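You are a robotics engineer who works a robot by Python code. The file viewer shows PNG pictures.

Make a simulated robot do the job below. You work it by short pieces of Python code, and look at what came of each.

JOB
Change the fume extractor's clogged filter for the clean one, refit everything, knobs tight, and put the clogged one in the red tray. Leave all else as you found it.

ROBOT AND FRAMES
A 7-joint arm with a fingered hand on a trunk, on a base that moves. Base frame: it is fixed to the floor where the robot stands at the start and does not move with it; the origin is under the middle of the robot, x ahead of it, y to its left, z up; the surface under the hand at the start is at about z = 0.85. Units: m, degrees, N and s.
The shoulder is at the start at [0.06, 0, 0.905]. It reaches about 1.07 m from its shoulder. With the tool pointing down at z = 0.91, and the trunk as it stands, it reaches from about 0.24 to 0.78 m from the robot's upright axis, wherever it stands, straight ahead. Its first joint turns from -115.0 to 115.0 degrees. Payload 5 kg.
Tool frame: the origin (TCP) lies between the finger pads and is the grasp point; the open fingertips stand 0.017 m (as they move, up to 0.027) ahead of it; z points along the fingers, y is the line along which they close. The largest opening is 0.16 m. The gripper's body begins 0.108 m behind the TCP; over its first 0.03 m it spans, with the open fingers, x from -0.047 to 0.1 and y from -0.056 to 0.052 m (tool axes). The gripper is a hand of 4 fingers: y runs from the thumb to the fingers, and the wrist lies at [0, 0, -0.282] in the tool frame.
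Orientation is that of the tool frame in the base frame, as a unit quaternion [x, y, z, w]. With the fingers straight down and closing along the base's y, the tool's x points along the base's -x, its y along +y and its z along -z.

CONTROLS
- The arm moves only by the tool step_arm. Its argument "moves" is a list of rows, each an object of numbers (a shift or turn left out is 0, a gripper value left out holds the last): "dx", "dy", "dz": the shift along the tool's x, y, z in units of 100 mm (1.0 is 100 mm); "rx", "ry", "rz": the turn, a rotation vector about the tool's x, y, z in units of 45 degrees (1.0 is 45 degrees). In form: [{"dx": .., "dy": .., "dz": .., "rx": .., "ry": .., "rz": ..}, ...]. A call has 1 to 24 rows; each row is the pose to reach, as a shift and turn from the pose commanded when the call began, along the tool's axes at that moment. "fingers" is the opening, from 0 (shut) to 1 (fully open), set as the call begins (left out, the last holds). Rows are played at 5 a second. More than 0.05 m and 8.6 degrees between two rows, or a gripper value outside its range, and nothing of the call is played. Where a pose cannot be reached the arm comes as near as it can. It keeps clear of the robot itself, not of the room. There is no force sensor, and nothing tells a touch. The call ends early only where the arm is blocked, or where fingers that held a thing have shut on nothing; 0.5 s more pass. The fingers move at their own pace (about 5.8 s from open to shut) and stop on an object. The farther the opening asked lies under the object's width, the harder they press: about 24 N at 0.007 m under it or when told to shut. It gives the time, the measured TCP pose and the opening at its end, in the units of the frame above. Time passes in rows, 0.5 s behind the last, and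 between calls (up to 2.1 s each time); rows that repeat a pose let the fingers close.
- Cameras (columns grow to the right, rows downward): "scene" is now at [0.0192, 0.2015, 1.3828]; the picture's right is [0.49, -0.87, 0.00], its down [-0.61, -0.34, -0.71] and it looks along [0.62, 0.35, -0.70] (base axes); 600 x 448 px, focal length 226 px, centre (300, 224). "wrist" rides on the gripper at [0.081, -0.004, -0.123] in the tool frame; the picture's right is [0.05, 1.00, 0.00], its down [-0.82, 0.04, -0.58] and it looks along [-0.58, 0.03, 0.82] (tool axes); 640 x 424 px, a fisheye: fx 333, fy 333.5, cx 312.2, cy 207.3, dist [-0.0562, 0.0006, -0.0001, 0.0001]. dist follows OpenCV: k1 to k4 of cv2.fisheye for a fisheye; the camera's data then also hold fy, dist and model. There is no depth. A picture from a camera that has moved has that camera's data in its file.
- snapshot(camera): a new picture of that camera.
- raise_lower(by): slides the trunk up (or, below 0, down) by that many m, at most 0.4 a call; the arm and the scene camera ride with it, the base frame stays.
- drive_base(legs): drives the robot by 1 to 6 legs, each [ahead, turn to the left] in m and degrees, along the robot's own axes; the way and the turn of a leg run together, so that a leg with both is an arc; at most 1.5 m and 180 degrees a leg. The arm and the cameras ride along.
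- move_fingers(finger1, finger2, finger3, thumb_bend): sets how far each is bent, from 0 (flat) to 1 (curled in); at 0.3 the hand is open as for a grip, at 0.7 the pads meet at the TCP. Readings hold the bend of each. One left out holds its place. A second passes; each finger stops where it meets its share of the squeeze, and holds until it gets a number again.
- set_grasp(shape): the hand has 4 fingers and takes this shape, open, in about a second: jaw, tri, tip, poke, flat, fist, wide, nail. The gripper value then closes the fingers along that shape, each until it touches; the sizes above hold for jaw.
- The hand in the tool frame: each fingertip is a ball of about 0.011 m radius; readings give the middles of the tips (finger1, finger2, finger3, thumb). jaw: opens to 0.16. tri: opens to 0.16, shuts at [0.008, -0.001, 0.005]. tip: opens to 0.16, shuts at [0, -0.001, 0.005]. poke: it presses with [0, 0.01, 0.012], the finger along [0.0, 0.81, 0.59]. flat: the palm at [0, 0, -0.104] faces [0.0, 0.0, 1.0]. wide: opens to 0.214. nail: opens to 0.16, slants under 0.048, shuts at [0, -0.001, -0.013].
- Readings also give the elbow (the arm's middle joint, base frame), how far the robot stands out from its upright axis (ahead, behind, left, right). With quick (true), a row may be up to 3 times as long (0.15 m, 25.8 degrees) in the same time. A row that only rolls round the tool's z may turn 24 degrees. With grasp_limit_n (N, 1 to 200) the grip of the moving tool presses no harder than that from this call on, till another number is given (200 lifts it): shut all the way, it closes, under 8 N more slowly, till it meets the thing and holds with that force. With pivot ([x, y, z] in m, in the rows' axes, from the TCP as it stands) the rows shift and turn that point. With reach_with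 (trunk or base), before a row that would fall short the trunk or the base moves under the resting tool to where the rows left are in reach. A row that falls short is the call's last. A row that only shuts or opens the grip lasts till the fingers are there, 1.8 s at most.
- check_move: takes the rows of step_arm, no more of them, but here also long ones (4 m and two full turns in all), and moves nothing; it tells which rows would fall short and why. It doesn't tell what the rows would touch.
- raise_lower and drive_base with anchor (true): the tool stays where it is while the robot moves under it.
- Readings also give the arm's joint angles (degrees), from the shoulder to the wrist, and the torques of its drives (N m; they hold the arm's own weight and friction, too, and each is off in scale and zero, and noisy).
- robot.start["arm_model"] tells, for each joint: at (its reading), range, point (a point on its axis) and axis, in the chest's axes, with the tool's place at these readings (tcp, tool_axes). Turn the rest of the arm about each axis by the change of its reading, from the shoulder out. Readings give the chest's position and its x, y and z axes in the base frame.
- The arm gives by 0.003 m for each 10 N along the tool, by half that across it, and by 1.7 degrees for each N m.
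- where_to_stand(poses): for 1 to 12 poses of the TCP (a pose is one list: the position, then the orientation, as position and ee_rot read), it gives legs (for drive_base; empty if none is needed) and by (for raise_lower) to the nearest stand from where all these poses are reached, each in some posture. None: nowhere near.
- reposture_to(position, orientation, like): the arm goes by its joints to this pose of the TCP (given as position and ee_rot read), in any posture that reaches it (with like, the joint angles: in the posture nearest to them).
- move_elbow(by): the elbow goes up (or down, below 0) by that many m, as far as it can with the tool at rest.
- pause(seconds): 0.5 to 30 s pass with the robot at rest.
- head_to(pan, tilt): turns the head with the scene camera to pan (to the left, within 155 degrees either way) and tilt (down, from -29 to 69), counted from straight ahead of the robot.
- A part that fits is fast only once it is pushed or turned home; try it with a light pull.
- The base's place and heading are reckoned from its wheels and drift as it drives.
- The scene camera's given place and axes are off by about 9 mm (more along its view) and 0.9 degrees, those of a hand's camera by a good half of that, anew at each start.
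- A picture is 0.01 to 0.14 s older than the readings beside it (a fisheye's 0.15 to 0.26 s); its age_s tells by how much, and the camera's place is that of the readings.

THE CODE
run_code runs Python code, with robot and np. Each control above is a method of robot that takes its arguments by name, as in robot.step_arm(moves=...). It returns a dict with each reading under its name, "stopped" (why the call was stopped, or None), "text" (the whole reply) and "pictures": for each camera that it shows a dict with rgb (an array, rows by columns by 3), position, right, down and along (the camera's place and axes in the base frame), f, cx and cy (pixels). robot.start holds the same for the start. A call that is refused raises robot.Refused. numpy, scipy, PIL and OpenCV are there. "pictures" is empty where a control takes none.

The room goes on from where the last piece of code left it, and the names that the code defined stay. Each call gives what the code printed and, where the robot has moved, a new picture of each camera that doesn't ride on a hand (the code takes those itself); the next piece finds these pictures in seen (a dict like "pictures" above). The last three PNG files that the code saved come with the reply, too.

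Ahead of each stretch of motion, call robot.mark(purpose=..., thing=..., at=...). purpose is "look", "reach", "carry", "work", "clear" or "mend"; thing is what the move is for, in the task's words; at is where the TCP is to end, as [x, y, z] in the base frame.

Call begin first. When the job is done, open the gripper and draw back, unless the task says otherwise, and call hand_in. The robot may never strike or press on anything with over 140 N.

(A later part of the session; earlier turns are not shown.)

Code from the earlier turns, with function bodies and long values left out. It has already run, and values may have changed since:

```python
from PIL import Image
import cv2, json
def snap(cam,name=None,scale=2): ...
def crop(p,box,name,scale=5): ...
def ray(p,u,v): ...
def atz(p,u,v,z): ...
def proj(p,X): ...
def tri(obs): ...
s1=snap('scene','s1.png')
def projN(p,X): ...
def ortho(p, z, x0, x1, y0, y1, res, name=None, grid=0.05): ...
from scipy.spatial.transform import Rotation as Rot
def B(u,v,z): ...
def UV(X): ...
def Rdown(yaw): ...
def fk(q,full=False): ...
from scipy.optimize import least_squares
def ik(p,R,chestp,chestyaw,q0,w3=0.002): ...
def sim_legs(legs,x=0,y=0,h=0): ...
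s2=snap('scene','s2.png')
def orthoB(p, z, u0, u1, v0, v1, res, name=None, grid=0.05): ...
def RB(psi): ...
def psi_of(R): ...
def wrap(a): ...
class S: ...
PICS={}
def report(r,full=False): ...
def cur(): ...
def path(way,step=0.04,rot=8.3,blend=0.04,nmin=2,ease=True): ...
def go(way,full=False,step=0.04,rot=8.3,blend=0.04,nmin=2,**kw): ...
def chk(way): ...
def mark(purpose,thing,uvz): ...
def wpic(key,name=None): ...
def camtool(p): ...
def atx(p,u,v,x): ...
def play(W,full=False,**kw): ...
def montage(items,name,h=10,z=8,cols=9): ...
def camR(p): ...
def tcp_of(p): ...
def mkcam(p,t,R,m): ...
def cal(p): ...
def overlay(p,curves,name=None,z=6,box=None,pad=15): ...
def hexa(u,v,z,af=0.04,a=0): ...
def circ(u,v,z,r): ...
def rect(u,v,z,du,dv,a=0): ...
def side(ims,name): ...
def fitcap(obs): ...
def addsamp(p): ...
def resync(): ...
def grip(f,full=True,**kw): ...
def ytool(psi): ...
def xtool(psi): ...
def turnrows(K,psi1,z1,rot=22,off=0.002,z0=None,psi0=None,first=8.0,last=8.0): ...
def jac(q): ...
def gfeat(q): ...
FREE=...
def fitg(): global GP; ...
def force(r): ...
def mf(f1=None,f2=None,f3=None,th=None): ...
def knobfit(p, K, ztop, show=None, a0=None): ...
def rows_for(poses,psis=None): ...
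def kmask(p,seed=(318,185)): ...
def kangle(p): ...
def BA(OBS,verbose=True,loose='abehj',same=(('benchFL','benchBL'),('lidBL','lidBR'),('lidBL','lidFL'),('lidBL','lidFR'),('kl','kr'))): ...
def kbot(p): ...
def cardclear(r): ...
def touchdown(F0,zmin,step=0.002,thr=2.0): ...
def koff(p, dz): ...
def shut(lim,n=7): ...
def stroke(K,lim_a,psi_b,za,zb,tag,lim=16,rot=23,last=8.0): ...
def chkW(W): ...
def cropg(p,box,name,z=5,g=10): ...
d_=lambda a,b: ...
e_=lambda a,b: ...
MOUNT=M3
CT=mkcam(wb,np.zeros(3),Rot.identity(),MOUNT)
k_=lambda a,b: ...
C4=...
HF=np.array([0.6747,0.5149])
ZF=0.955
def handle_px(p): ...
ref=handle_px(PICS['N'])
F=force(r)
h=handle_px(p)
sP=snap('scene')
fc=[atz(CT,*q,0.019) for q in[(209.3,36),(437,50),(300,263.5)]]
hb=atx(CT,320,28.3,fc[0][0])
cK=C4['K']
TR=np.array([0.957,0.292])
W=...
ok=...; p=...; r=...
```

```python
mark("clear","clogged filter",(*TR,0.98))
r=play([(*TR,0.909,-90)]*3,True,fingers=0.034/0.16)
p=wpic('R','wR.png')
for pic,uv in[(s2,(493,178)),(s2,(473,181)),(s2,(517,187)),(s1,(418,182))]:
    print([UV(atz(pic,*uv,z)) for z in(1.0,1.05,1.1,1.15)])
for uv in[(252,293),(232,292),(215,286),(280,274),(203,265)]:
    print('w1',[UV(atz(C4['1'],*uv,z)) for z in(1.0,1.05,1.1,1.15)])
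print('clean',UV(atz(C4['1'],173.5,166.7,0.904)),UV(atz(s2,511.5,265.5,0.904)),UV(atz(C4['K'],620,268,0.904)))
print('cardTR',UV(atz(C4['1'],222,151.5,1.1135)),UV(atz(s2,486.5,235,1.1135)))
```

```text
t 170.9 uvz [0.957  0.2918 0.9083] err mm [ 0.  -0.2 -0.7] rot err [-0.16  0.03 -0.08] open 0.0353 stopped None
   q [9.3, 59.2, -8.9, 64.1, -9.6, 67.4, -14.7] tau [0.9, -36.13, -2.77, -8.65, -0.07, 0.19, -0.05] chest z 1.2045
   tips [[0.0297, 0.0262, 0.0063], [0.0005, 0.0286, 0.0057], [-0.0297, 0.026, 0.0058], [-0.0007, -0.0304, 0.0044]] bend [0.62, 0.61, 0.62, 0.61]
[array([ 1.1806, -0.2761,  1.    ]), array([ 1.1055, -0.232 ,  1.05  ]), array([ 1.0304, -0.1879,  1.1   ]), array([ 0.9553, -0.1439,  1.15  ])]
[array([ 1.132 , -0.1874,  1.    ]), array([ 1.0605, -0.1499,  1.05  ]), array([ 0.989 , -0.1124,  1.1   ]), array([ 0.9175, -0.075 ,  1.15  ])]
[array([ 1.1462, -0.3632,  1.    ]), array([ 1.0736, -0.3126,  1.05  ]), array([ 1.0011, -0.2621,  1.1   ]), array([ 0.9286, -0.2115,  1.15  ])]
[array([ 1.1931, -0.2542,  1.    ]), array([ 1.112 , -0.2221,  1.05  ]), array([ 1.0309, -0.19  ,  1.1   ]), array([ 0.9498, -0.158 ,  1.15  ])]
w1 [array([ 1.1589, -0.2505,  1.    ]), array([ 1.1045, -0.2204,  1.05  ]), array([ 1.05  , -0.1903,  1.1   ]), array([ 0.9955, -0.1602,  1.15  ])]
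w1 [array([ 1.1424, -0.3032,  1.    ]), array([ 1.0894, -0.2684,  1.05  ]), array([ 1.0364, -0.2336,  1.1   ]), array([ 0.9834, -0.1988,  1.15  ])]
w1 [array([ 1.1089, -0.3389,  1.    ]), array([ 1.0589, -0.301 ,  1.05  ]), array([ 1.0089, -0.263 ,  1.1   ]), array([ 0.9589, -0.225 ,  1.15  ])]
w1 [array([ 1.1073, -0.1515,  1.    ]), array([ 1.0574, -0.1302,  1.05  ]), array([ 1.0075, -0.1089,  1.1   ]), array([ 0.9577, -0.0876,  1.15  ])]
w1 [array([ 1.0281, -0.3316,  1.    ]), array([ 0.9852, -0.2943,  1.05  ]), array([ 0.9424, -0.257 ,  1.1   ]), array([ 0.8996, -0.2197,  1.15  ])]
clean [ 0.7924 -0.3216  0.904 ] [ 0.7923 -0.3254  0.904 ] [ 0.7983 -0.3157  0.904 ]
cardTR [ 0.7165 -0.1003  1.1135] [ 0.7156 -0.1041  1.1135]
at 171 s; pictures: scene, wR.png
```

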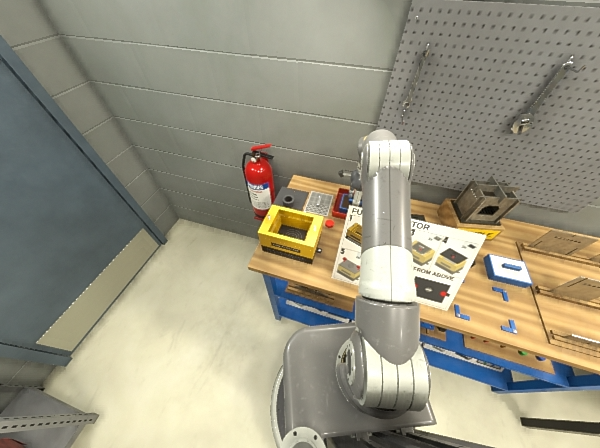

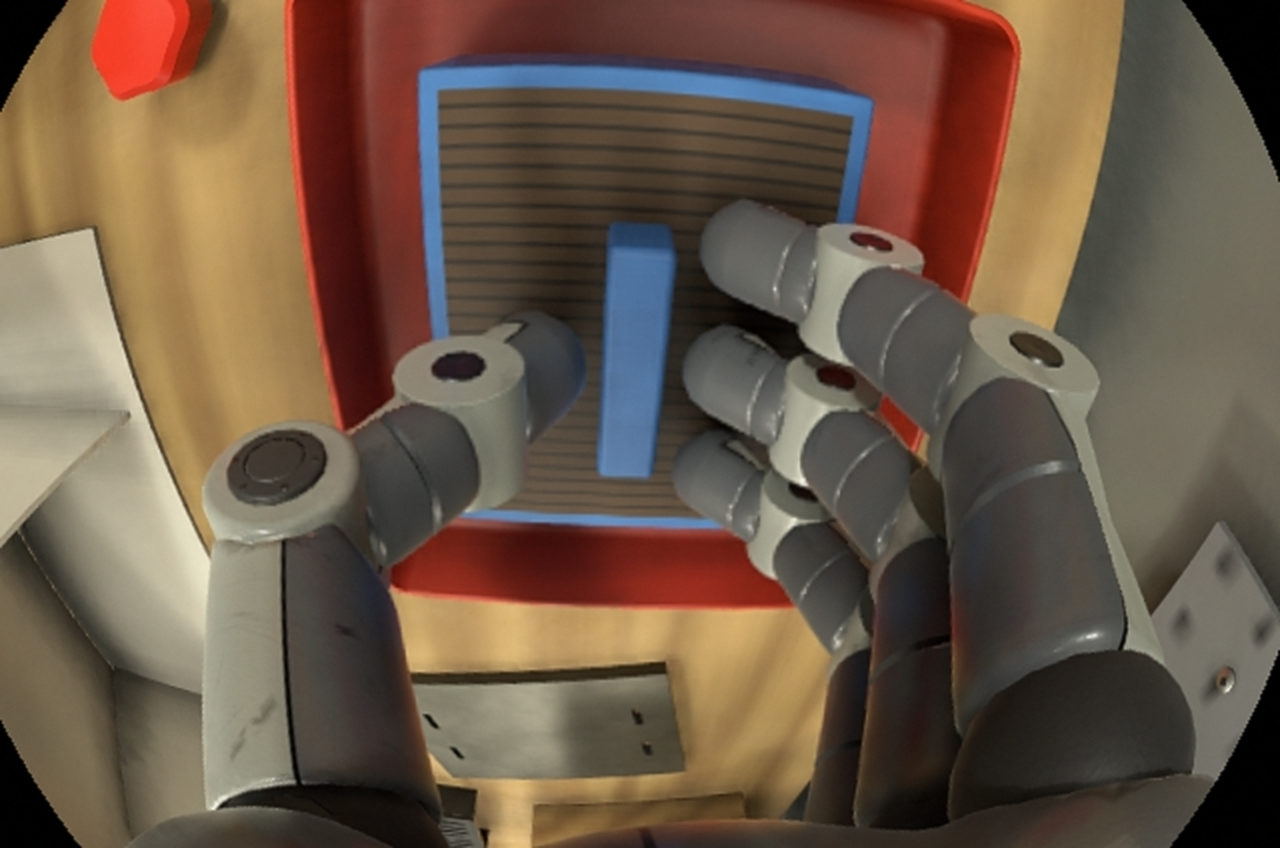

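```python
CF=np.array([0.7925,-0.322])
mark("reach","clean filter",(*CF,0.906))
W=path([(*TR,1.04,-90),(0.87,0.17,1.175,-90),(0.79,-0.27,1.175,-90),(*CF,1.07,-90),(*CF,0.985,-90)],step=0.047,blend=0.08)
if len(W)<=24 and chkW(W):
    r=play(W,True);print(force(r),cardclear(r))
    p=wpic('S','wS.png')
else: print(len(W))
```

```text
22 every row is in reach
t 175.8 uvz [ 0.7942 -0.3194  0.9842] err mm [ 1.7  2.6 -0.8] rot err [ 0.    0.   -0.02] open 0.0351 stopped None
   q [60.3, 60.8, -14.2, 49.9, -11.1, 83.8, -73.5] tau [1.41, -37.58, -3.07, -10.45, -0.01, 0.29, -0.04] chest z 1.2045
   tips [[0.0297, 0.0278, 0.0057], [0.0005, 0.0283, 0.006], [-0.0295, 0.0284, 0.0065], [-0.0001, -0.03, 0.0043]] bend [0.62, 0.61, 0.61, 0.61]
[ 0.9677 -0.0492 -0.3298 -0.1097] 0.21898148629000913
at 176 s; pictures: scene, wS.png
```

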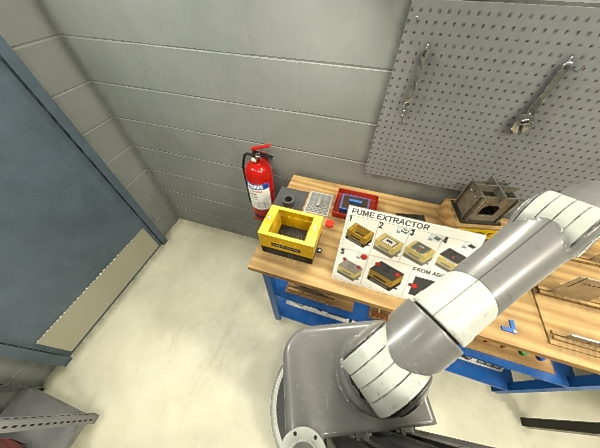

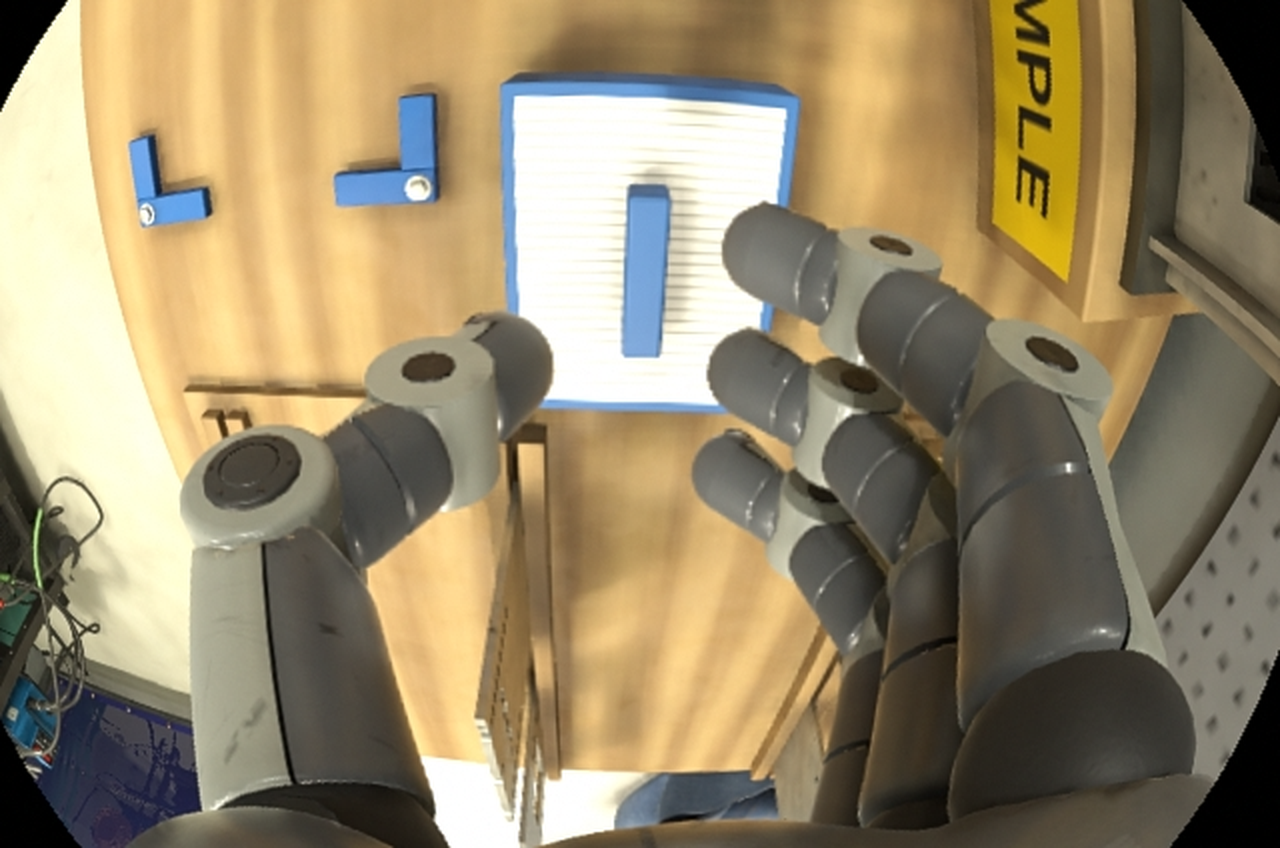

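```python
p=wpic('S');addsamp(p);FREE.append(S.last);c=cal(p);print(UV(tcp_of(p)[0]))
cropg(p,(240,25,410,215),'c0.png',6)
for z in(0.903,):
    H=np.array([UV(atz(c,*q,z)) for q in[(314,99.3),(335,100),(330,179.3),(311,178.7)]]);print(H,H.mean(0))
for z in(0.885,0.887,0.889):
    print(z,[UV(atz(c,*q,z)) for q in[(250,41.5),(400,49),(272,204.3),(360,207)]])
```

```text
[ 0.793  -0.3196  0.9838]
[[ 0.7918 -0.3029  0.903 ]
 [ 0.805  -0.3026  0.903 ]
 [ 0.8063 -0.3611  0.903 ]
 [ 0.7929 -0.3612  0.903 ]] [ 0.799  -0.3319  0.903 ]
0.885 [array([ 0.7484, -0.2678,  0.885 ]), array([ 0.8477, -0.2666,  0.885 ]), array([ 0.7631, -0.3972,  0.885 ]), array([ 0.8349, -0.3967,  0.885 ])]
0.887 [array([ 0.7487, -0.2676,  0.887 ]), array([ 0.8471, -0.2664,  0.887 ]), array([ 0.7633, -0.3958,  0.887 ]), array([ 0.8345, -0.3953,  0.887 ])]
0.889 [array([ 0.7491, -0.2674,  0.889 ]), array([ 0.8465, -0.2662,  0.889 ]), array([ 0.7635, -0.3944,  0.889 ]), array([ 0.834 , -0.3938,  0.889 ])]
at 176 s; pictures: c0.png
```

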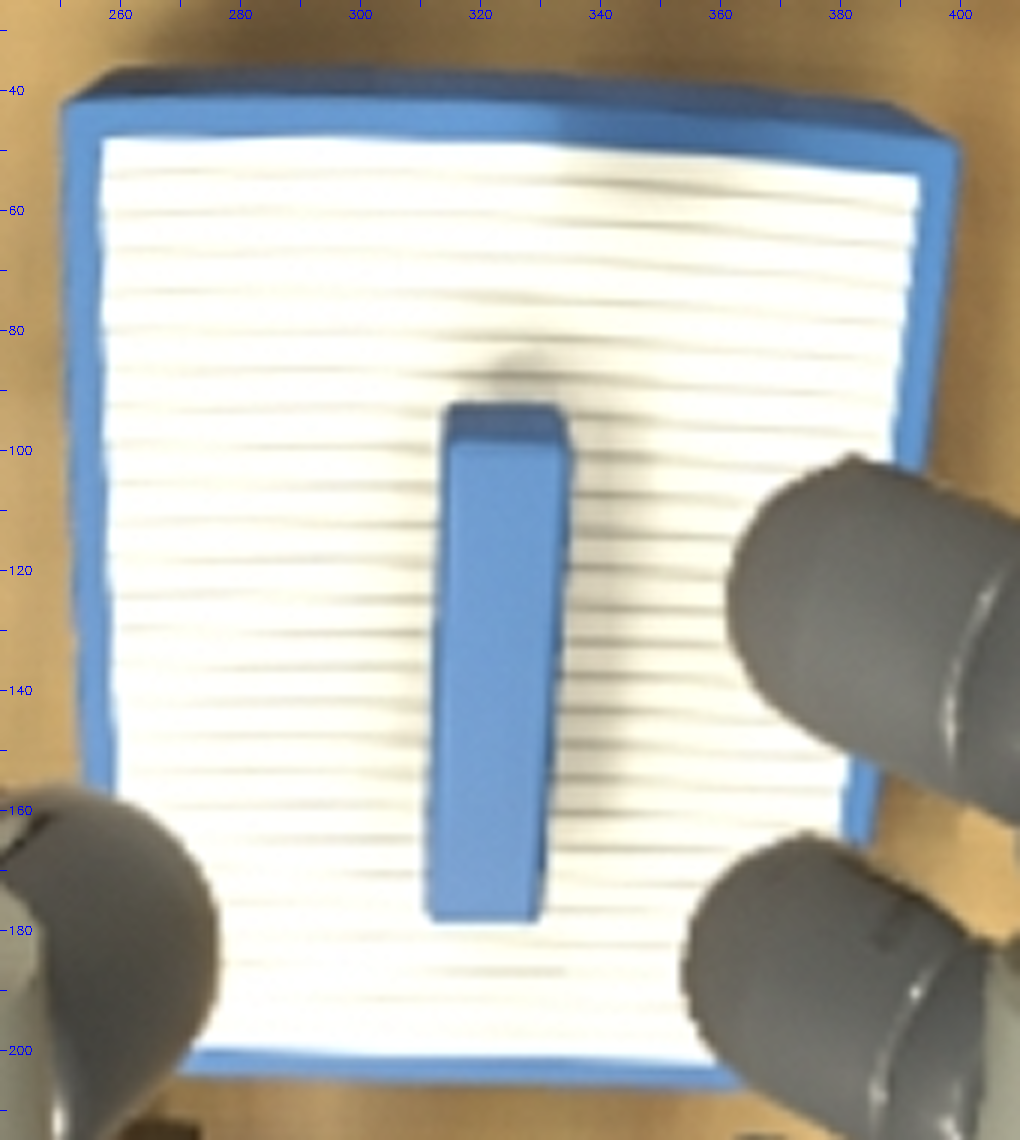

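```python
CF=np.array([0.7981,-0.3332]);ZC=0.9065;PC=-89.3
c0=cur()
W=[(c0[0]+(CF[0]-c0[0])*s_,c0[1]+(CF[1]-c0[1])*s_,z,-90+0.7*s_) for s_,z in[(0.25,0.976),(0.7,0.957),(1,0.937),(1,0.921),(1,0.911),(1,ZC)]]
r=play(W,True,fingers=0.028/0.16);F=force(r);print(F)
p=wpic('T','wT.png');h=handle_px(p);print(h,ref)
if abs(h[0]-ref[0])<4 and abs(h[2]-ref[2])<3.5 and F[2]>-4:
    r=play([(*CF,ZC,PC)]*7,True,fingers=0.0,grasp_limit_n=20);print(force(r))
    p=wpic('U','wU.png');print(handle_px(p))
```

```text
t 177.5 uvz [ 0.7977 -0.3341  0.9062] err mm [-0.4 -0.9 -0.3] rot err [0.19 0.13 0.2 ] open 0.0272 stopped None
   q [61.8, 69.4, -13.0, 44.7, -9.5, 79.5, -72.8] tau [1.38, -37.48, -2.86, -10.88, 0.06, 0.17, -0.13] chest z 1.2045
   tips [[0.0307, 0.0253, 0.0068], [-0.0001, 0.0233, 0.0078], [-0.0295, 0.0244, 0.0062], [-0.0002, -0.0265, 0.0037]] bend [0.63, 0.63, 0.63, 0.63]
[ 1.7289 -0.4937 -1.4264 -0.0467]
[320.5666 110.     236.    ] [318.6647 113.     239.    ]
t 180.1 uvz [ 0.798  -0.3335  0.9041] err mm [-0.1 -0.3 -2.4] rot err [0.19 0.13 0.2 ] open 0.0094 stopped None
   q [61.8, 69.3, -12.9, 44.8, -9.4, 79.3, -72.8] tau [1.54, -39.86, -3.89, -9.96, -0.08, 0.31, -0.19] chest z 1.2045
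   tips [[0.0302, 0.0142, 0.0055], [-0.0009, 0.0136, 0.006], [-0.0302, 0.0149, 0.0057], [-0.0001, -0.0168, 0.0042]] bend [0.68, 0.68, 0.68, 0.67]
[-0.092   0.1048  0.8103  0.0028]
[314.9675 110.     237.    ]
at 180 s; pictures: scene, wT.png, wU.png
```

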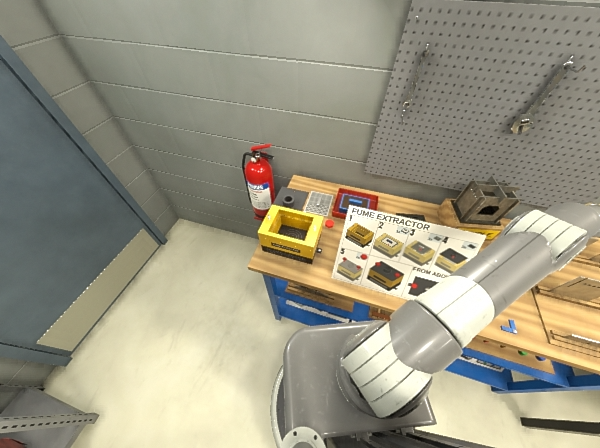

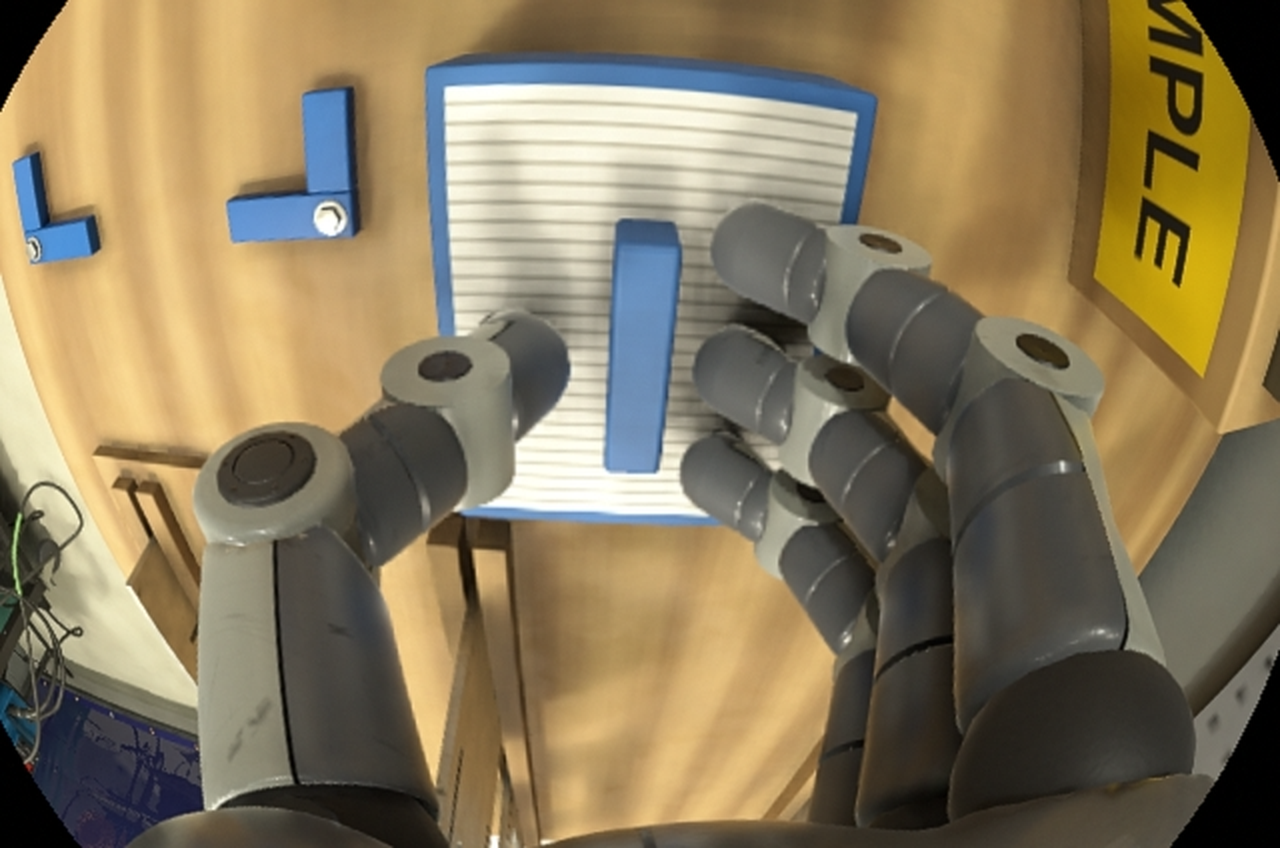

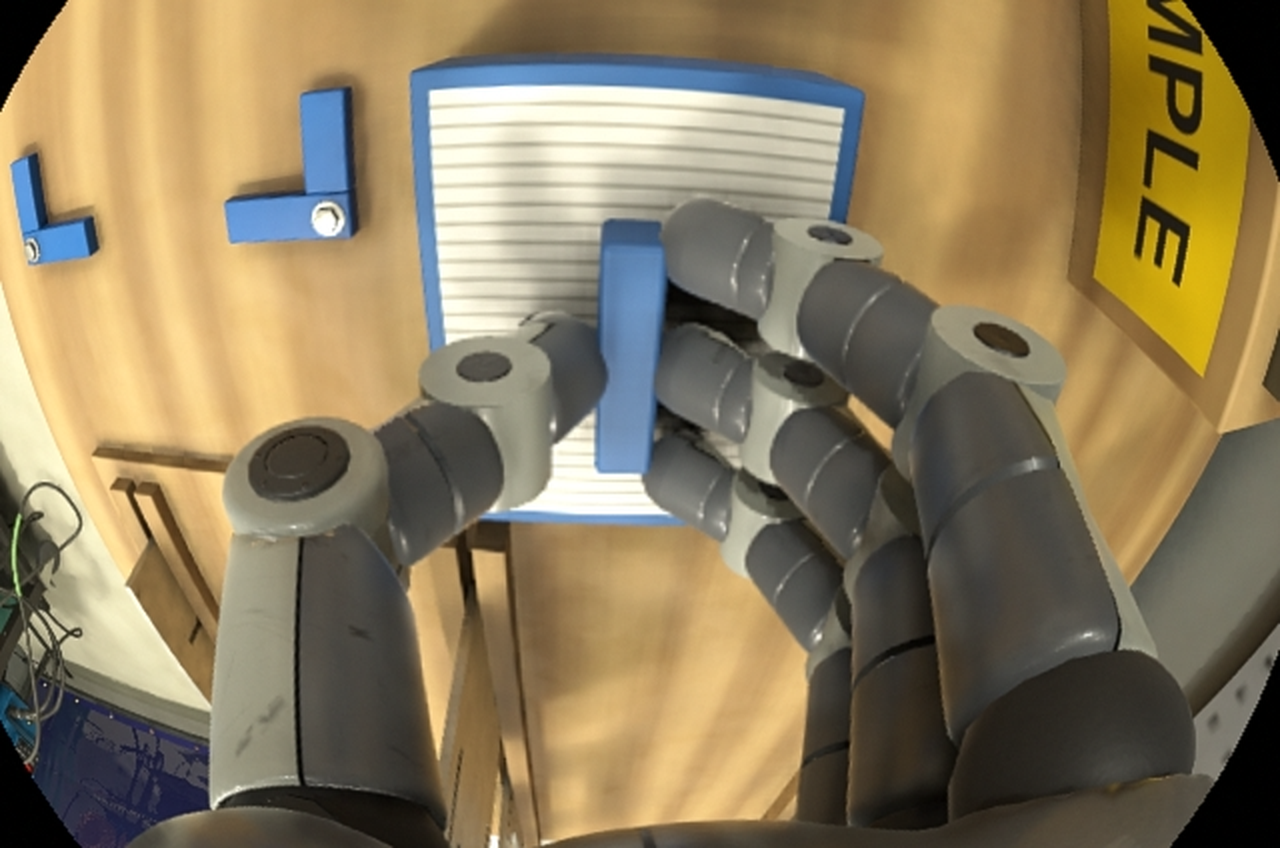

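```python
mark("carry","clean filter",(*HF,0.955))
refU=handle_px(PICS['U'])
r=play([(*CF,z,PC) for z in(0.910,0.918,0.932,0.955,0.975)]);print(force(r))
p=wpic('V');h=handle_px(p);print(h)
if abs(h[2]-refU[2])<3:
    W=path([(0.79,-0.328,1.04,PC),(0.735,-0.265,1.222,-90),(0.675,0.505,1.222,-90),(*HF,1.13,-90),(*HF,1.085,-90)],step=0.0495,blend=0.075)
    print(len(W))
    if len(W)<=24 and chkW(W):
        r=play(W,True);print(force(r))
        p=wpic('W','wW.png');print(handle_px(p))
```

```text
t 181.5 uvz [ 0.7979 -0.3335  0.9748] err mm [-0.2 -0.3 -0.2] rot err [0.03 0.16 0.2 ] open 0.0095 stopped None
   q [61.5, 64.2, -13.9, 44.3, -12.2, 86.3, -75.3] tau [1.77, -38.92, -3.74, -11.13, -0.19, 0.42, -0.14] chest z 1.2045
[-0.1908  0.1379  1.4597 -0.0349]
[315.2397 110.     237.    ]
24
24 every row is in reach
t 186.9 uvz [0.6739 0.5134 1.086 ] err mm [-0.8 -1.5  1. ] rot err [-0.32  0.05  0.24] open 0.0093 stopped None
   q [-5.4, 21.1, 12.5, 103.1, -23.6, 66.3, 24.2] tau [2.71, -24.39, -0.47, -10.68, -0.26, 0.25, -0.19] chest z 1.2045
   tips [[0.0297, 0.0142, 0.0076], [-0.0009, 0.0136, 0.006], [-0.0302, 0.0149, 0.0057], [-0.0001, -0.0168, 0.0042]] bend [0.68, 0.68, 0.68, 0.67]
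[ 0.5987 -0.3446  2.5696 -0.031 ]
[315.3298 110.     237.    ]
at 187 s; pictures: scene, wW.png
```

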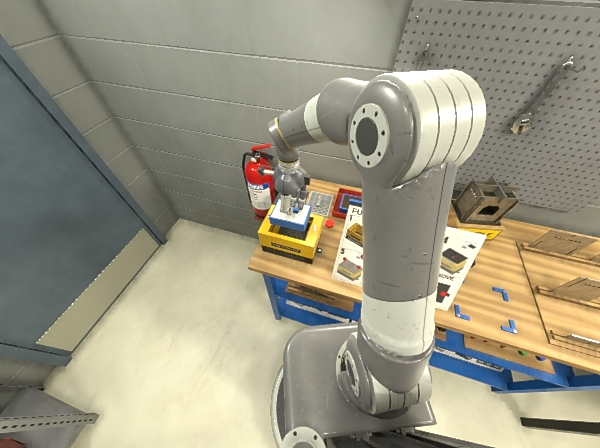

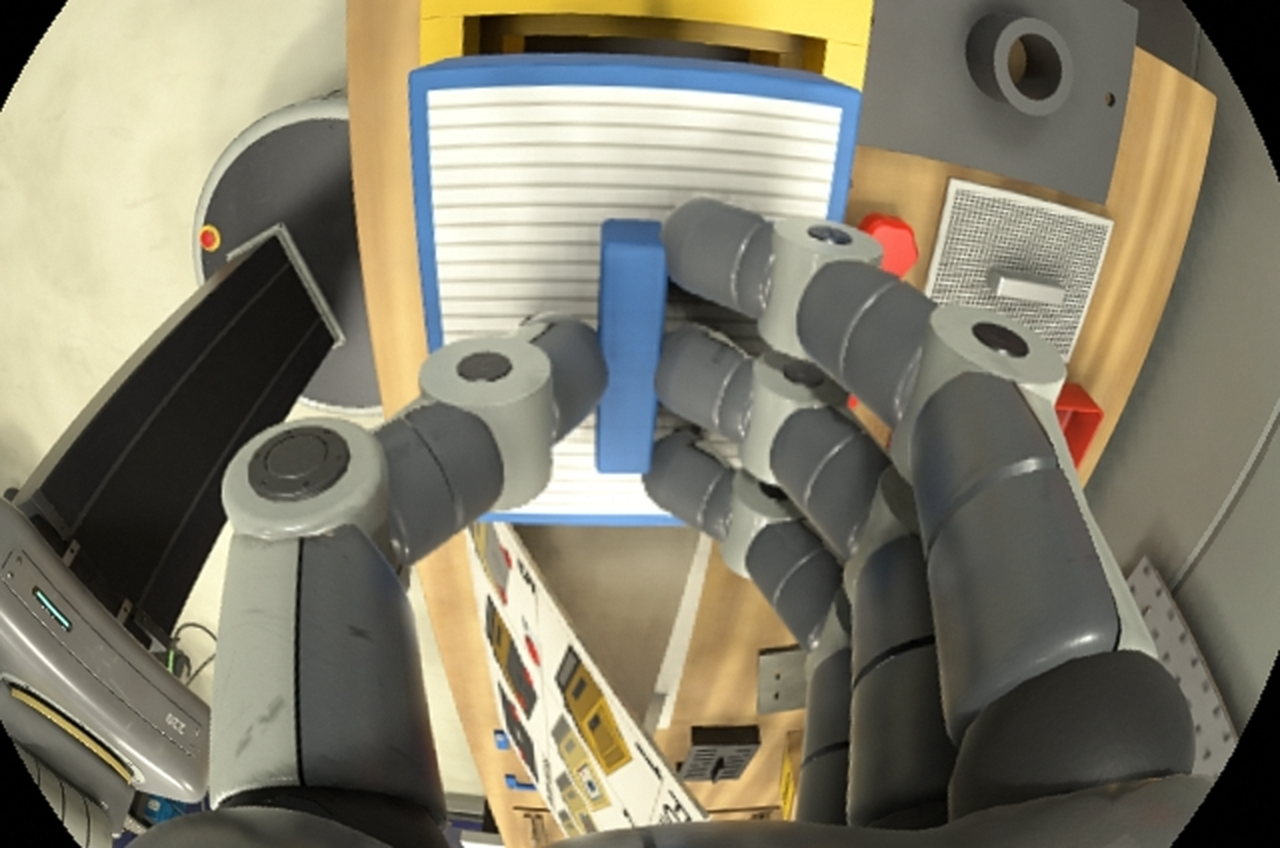

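```python
from scipy.ndimage import map_coordinates, gaussian_filter
def edgefit(cam,segs,x0,sig,origin,occl=None,rng=(5,3,2),name=None,z=2,minc=6):
    # segs: [(A,B)] in the cam's frame; x = shift(3), rotvec(3) about origin
    img=gaussian_filter(cam['rgb'].astype(float),(0.7,0.7,0))
    P=[];D=[]
    for A,Bq in segs:
        A=np.array(A,float);Bq=np.array(Bq,float);n=max(3,int(np.linalg.norm(Bq-A)/0.002))
        for t in (np.arange(n)+0.5)/n: P.append(A+(Bq-A)*t);D.append((Bq-A)/np.linalg.norm(Bq-A))
    P=np.array(P);D=np.array(D);origin=np.array(origin)
    tf=lambda x,Q:Rot.from_rotvec(x[3:]).apply(Q-origin)+origin+x[:3]
    x=np.array(x0,float);H,Wd=img.shape[:2]
    for R_ in rng:
        uv=projN(cam,tf(x,P));t=projN(cam,tf(x,P+D*0.0005))-uv;t/=np.linalg.norm(t,axis=1)[:,None];nrm=np.stack([-t[:,1],t[:,0]],1)
        s=np.arange(-R_-1,R_+1.01,0.25);Q=uv[:,None]+nrm[:,None]*s[None,:,None]
        prof=np.stack([map_coordinates(img[...,k],[Q[...,1]-0.5,Q[...,0]-0.5],order=1,mode='nearest') for k in range(3)],-1)
        g=np.linalg.norm(prof[:,4:]-prof[:,:-4],axis=-1);ss=s[2:-2];j=g.argmax(1)
        ok=(g.max(1)>minc)&(j>0)&(j<len(ss)-1)&(uv[:,0]>3)&(uv[:,0]<Wd-3)&(uv[:,1]>3)&(uv[:,1]<H-3)
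        if occl is not None: ok&=occl[np.clip(uv[:,1].astype(int),0,H-1),np.clip(uv[:,0].astype(int),0,Wd-1)]==0
        T=uv+nrm*ss[j][:,None]
        f=lambda y:np.r_[((projN(cam,tf(y,P[ok]))-T[ok])*nrm[ok]).sum(1)/0.7,(y-x0)/np.array(sig)]
        w=None
        for it in range(4):
            r0=f(x);n_=ok.sum();w=np.ones(len(r0))
            if it or R_<rng[0]: w[:n_]=1/np.sqrt(1+r0[:n_]**2)
            x=least_squares(lambda y:f(y)*w,x,x_scale=0.001).x
    res=f(x)[:ok.sum()]*0.7
    if name:
        im=cv2.resize(cam['rgb'],None,fx=z,fy=z,interpolation=cv2.INTER_CUBIC)
        for q,o in zip(projN(cam,tf(x,P)),ok):
            if o: cv2.circle(im,(int(q[0]*z),int(q[1]*z)),1,(255,0,255),-1)
        Image.fromarray(im).save(name)
    return x,int(ok.sum()),float(np.median(np.abs(res)))
def polymask(polys):
    m=np.zeros((424,640),np.uint8)
    for q in polys: cv2.fillPoly(m,[(np.array(q)/2).astype(np.int32)],1)
    return m
FING=[[(410,335),(510,305),(590,305),(622,370),(570,450),(560,505),(490,530),(420,590),(455,848),(190,848),(210,420),(380,400)],
      [(655,225),(710,190),(900,215),(950,295),(1085,340),(1200,700),(1200,848),(790,848),(790,640),(720,560),(640,500),(650,380)]]
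FM=polymask(FING)
def rsegs(cx,cy,z,dx,dy,f=lambda a,b,c:np.array([a,b,c])):
    c=[f(cx+a*dx/2,cy+b*dy/2,z) for a,b in[(1,1),(1,-1),(-1,-1),(-1,1),(1,1)]];return[(c[i],c[i+1]) for i in range(4)]
def toolcam(p): return mkcam(p,np.zeros(3),Rot.identity(),MOUNT)
def filterfit(p,x0=np.zeros(6),name=None):
    segs=rsegs(0,0,0.019,0.128,0.098)[1:]+rsegs(0,0,0.019,0.120,0.090)+[((0.064,-0.047,0.057),(0.064,0.047,0.057)),((-0.03,-0.005,0.003),(-0.03,0.005,0.003)),((0.03,-0.005,0.019),(0.03,0.005,0.019)),((-0.03,-0.007,0.004),(0.03,-0.007,0.004))]
    x,n,e=edgefit(toolcam(p),segs,np.array(x0),[.005,.005,.003,.03,.03,.05],(0,0,0.019),FM,name=name,rng=(3,2,1.5));print('filter',np.round(x[:3]*1000,2),np.round(np.degrees(x[3:]),2),n,round(e,2));return x
BC=np.array([0.6747,0.5152])
def boxfit(p,occl,name=None,well=True):
    segs=rsegs(*BC,0.985,0.119,0.149,B)+[s_ for i,s_ in enumerate(rsegs(*BC,0.985,0.148,0.218,B))]
    if well: segs+=rsegs(*BC,0.958,0.1008,0.1310,B)
    x,n,e=edgefit(cal(p),segs,np.zeros(6),[.005,.005,.0005,.0005,.0005,.02],B(*BC,0.97),occl,name=name)
    d=UV(x[:3]);t=UV(tcp_of(p)[0]);print('box shift',np.round(d*1000,2),np.round(np.degrees(x[3:]),2),n,round(e,2),'box-tcp mm',np.round((BC+d[:2]-t[:2])*1000,2),'rel yaw',round(np.degrees(x[5])-90-psi_of(tcp_of(p)[1]),2));return BC+d[:2]-t[:2],np.degrees(x[5])-90-psi_of(tcp_of(p)[1])
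p=wpic('W')
xo=filterfit(PICS['P'],name='c0.png');xn=filterfit(p,[0.0013,-0.0015,0,0,0,-0.012],name='c1.png')
OC=polymask(FING+[[(402,62),(450,46),(700,46),(820,68),(880,92),(860,240),(760,540),(430,535)]])
boxfit(PICS['P'],OC);boxfit(p,OC,'c2.png');boxfit(PICS['N'],FM);boxfit(PICS['O'],FM);boxfit(PICS['L'],FM)
```

```text
filter [-0.09  0.38 -0.11] [0.9  1.14 0.08] 247 0.45
filter [ 0.7  -1.6   0.66] [ 1.31  0.33 -0.55] 247 0.26
box shift [ 1.53 -1.14  1.7 ] [ 0.01  0.   -0.1 ] 134 0.25 box-tcp mm [-0.03 -0.72] rel yaw -0.05
box shift [ 0.6  -1.06  1.45] [0.01 0.   0.01] 146 0.25 box-tcp mm [2.05 0.89] rel yaw -0.15
box shift [ 0.43 -0.48  0.81] [ 0.03 -0.   -0.08] 405 0.26 box-tcp mm [1.38 0.27] rel yaw -0.03
box shift [ 0.46 -0.16  2.27] [ 0.04 -0.   -0.12] 417 0.26 box-tcp mm [ 1.15 -0.65] rel yaw -0.11
box shift [-0.91 -1.07  2.71] [-0.02 -0.    0.05] 388 0.25 box-tcp mm [-0.95 -1.96] rel yaw 0.04
at 187 s; pictures: c0.png, c1.png, c2.png
```

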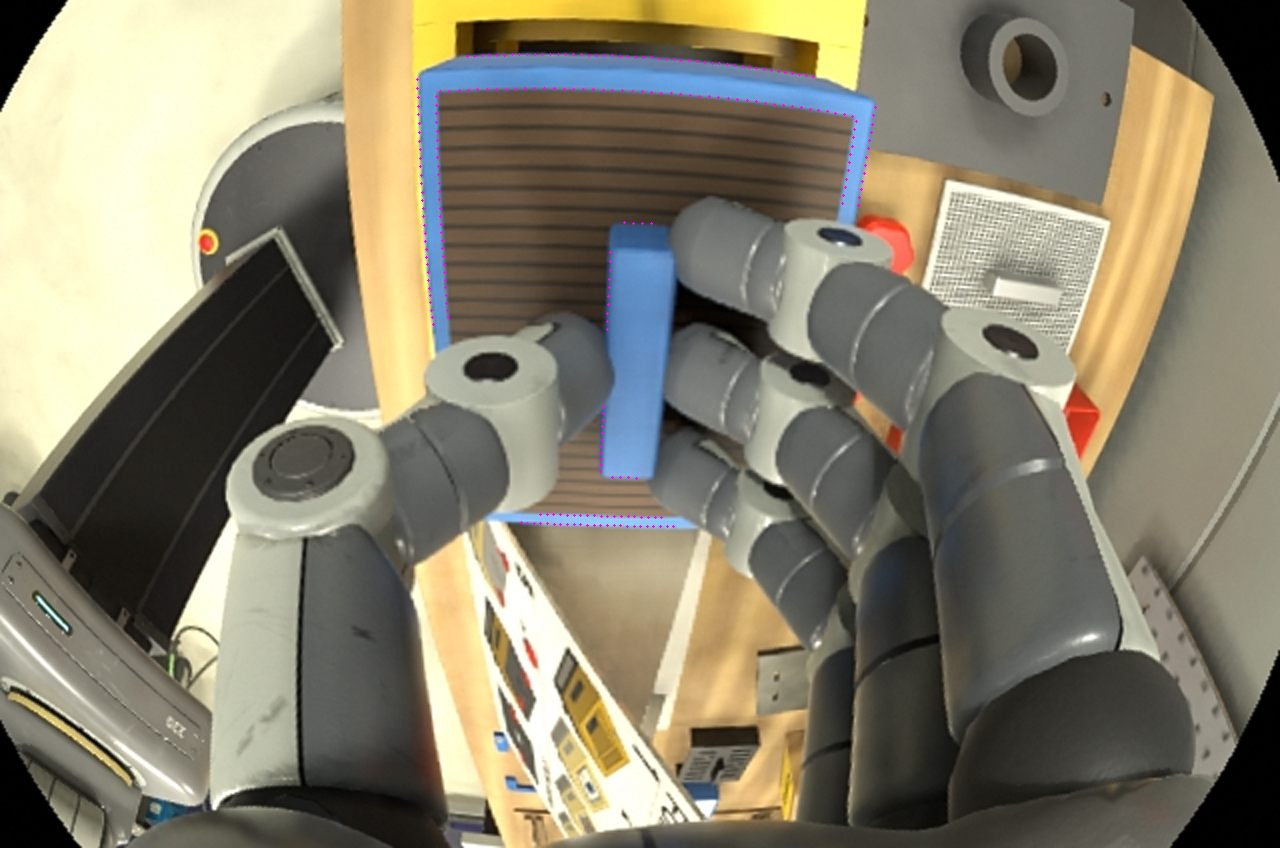

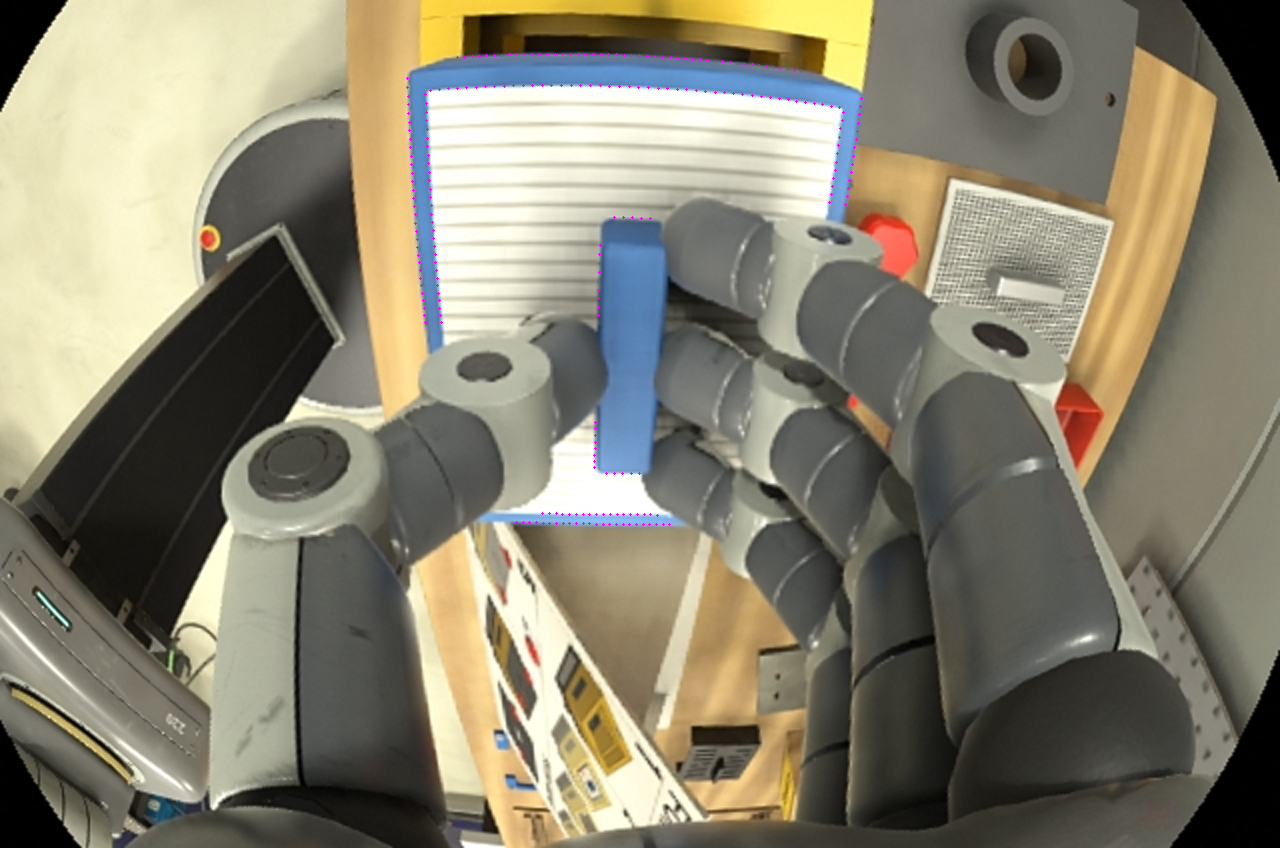

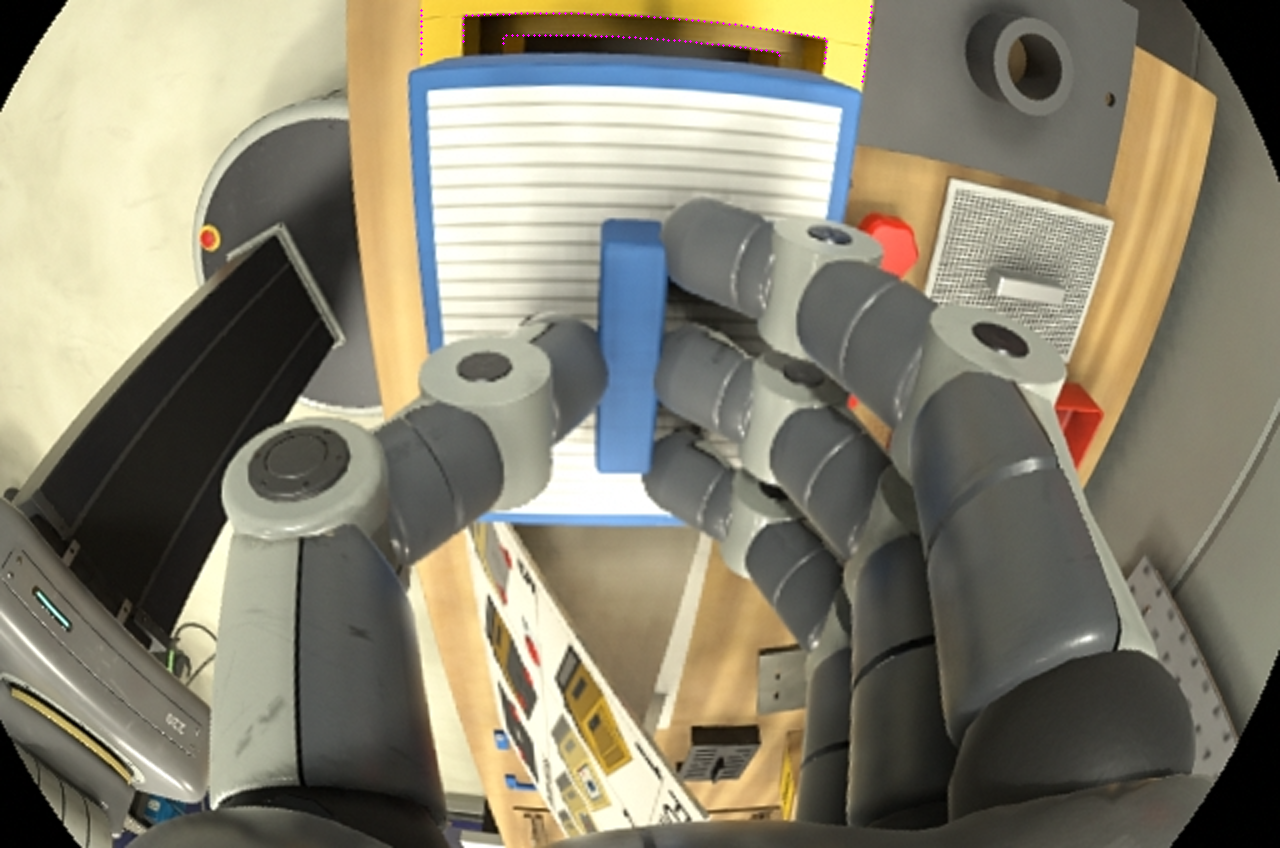

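```python
HN=HF+[0.0035,0.0];PN=-90.65
c0=cur()
W=[(c0[0]+(HN[0]-c0[0])*s_,c0[1]+(HN[1]-c0[1])*s_,z,-90+(PN+90)*s_) for s_,z in[(0.4,1.076),(1,1.06),(1,1.043),(1,1.03),(1,1.023)]]
r=play(W);print(force(r))
p=wpic('X');p=wpic('X')
xn=filterfit(p,xn);d,a=boxfit(p,OC,'c0.png')
```

```text
t 188.5 uvz [0.6773 0.5149 1.0226] err mm [-0.9 -0.  -0.4] rot err [-0.32  0.06  0.31] open 0.0093 stopped None
   q [-6.2, 26.4, 11.5, 105.4, -22.2, 57.2, 28.7] tau [1.99, -26.78, 0.62, -8.49, -0.18, 0.17, -0.1] chest z 1.2045
[-0.0894  0.273   1.3749 -0.0041]
filter [ 0.66 -1.63  0.66] [ 1.24  0.37 -0.53] 247 0.25
box shift [ 0.05 -1.23  1.82] [ 0.02  0.01 -0.18] 245 0.25 box-tcp mm [-2.31 -1.  ] rel yaw 0.16
at 189 s; pictures: scene, c0.png
```

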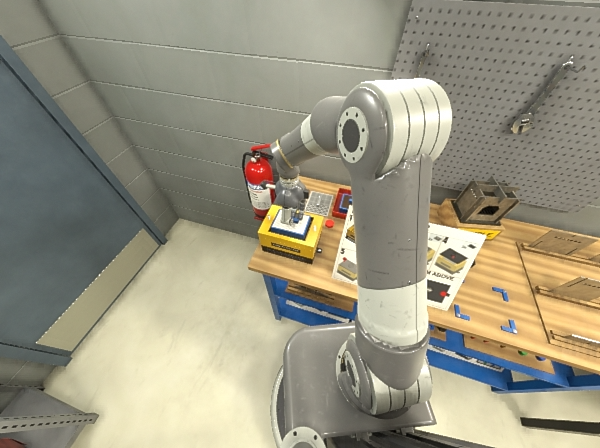

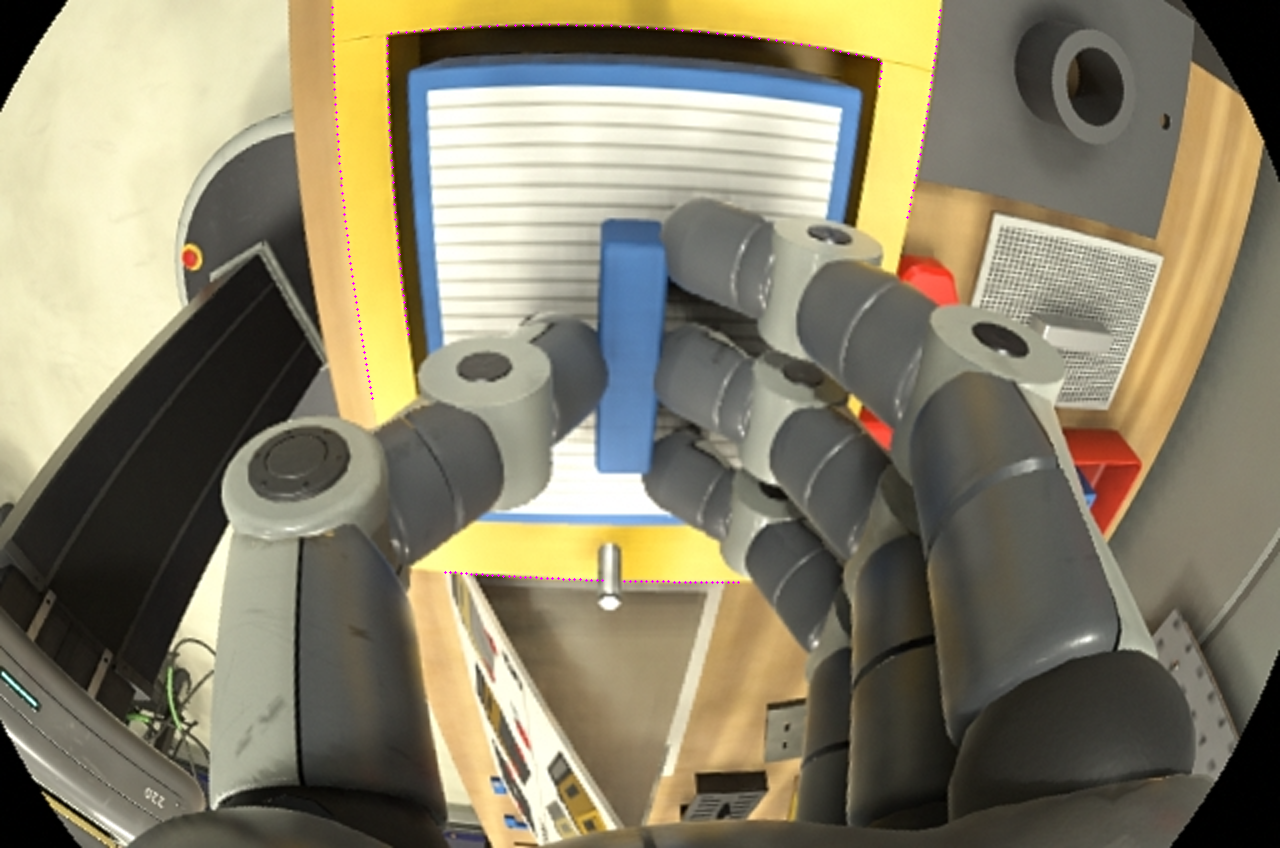

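```python
F0=force(S.last)
HN=HN+[-0.0003,-0.0011];PN=-90.9
r=play([(*HN,z,PN) for z in(1.021,1.017,1.013,1.009)]);d=force(r)-F0;print(d)
p=wpic('Y');print(handle_px(p))
if d[2]>-4 and abs(handle_px(p)[2]-refU[2])<2.5:
    r=play([(*HN,z,PN) for z in(1.003,0.994,0.984,0.974,0.966,0.960)]);d=force(r)-F0;print(d)
    if d[2]>-4:
        r=play([(*HN,z,PN) for z in(0.9565,0.954)]);d=force(r)-F0;print(d)
p=wpic('Z','wZ.png');print(handle_px(p),UV(tcp_of(p)[0]))
filterfit(p,xn);boxfit(p,FM)
```

```text
t 189.6 uvz [0.6772 0.5141 1.0095] err mm [-0.7  0.3  0.5] rot err [-0.25 -0.04 -0.01] open 0.0093 stopped None
   q [-6.4, 27.6, 11.2, 105.9, -21.9, 55.2, 29.9] tau [1.65, -26.22, -0.46, -9.29, -0.04, 0.21, -0.17] chest z 1.2045
[ 0.5189  0.0105  0.1596 -0.0657]
[315.2293 110.     237.    ]
t 191.1 uvz [0.6793 0.514  0.9585] err mm [ 1.4  0.2 -1.5] rot err [-0.23  0.12 -0.01] open 0.0092 stopped None
   q [-7.2, 32.5, 10.3, 107.0, -21.1, 48.2, 32.9] tau [2.54, -27.68, 0.28, -8.16, -0.16, 0.03, -0.04] chest z 1.2045
[ 1.0141  0.2504 -0.7158 -0.1075]
t 191.7 uvz [0.6782 0.5143 0.9555] err mm [0.3 0.5 1.5] rot err [-0.09 -0.07 -0.1 ] open 0.0092 stopped None
   q [-7.3, 32.9, 10.2, 107.1, -21.0, 47.5, 33.2] tau [2.09, -25.28, 0.31, -7.04, -0.19, -0.01, -0.2] chest z 1.2046
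[ 0.8322  0.5329 -5.0356  0.0339]
[314.7268 111.     237.    ] [0.6781 0.5142 0.9553]
filter [ 0.51 -1.69  0.85] [ 0.79  0.21 -0.71] 196 0.25
box shift [ 0.89 -0.69 -0.72] [ 0.08  0.01 -0.14] 410 0.26 box-tcp mm [-2.55  0.27] rel yaw 0.78
at 192 s; pictures: scene, wZ.png
```

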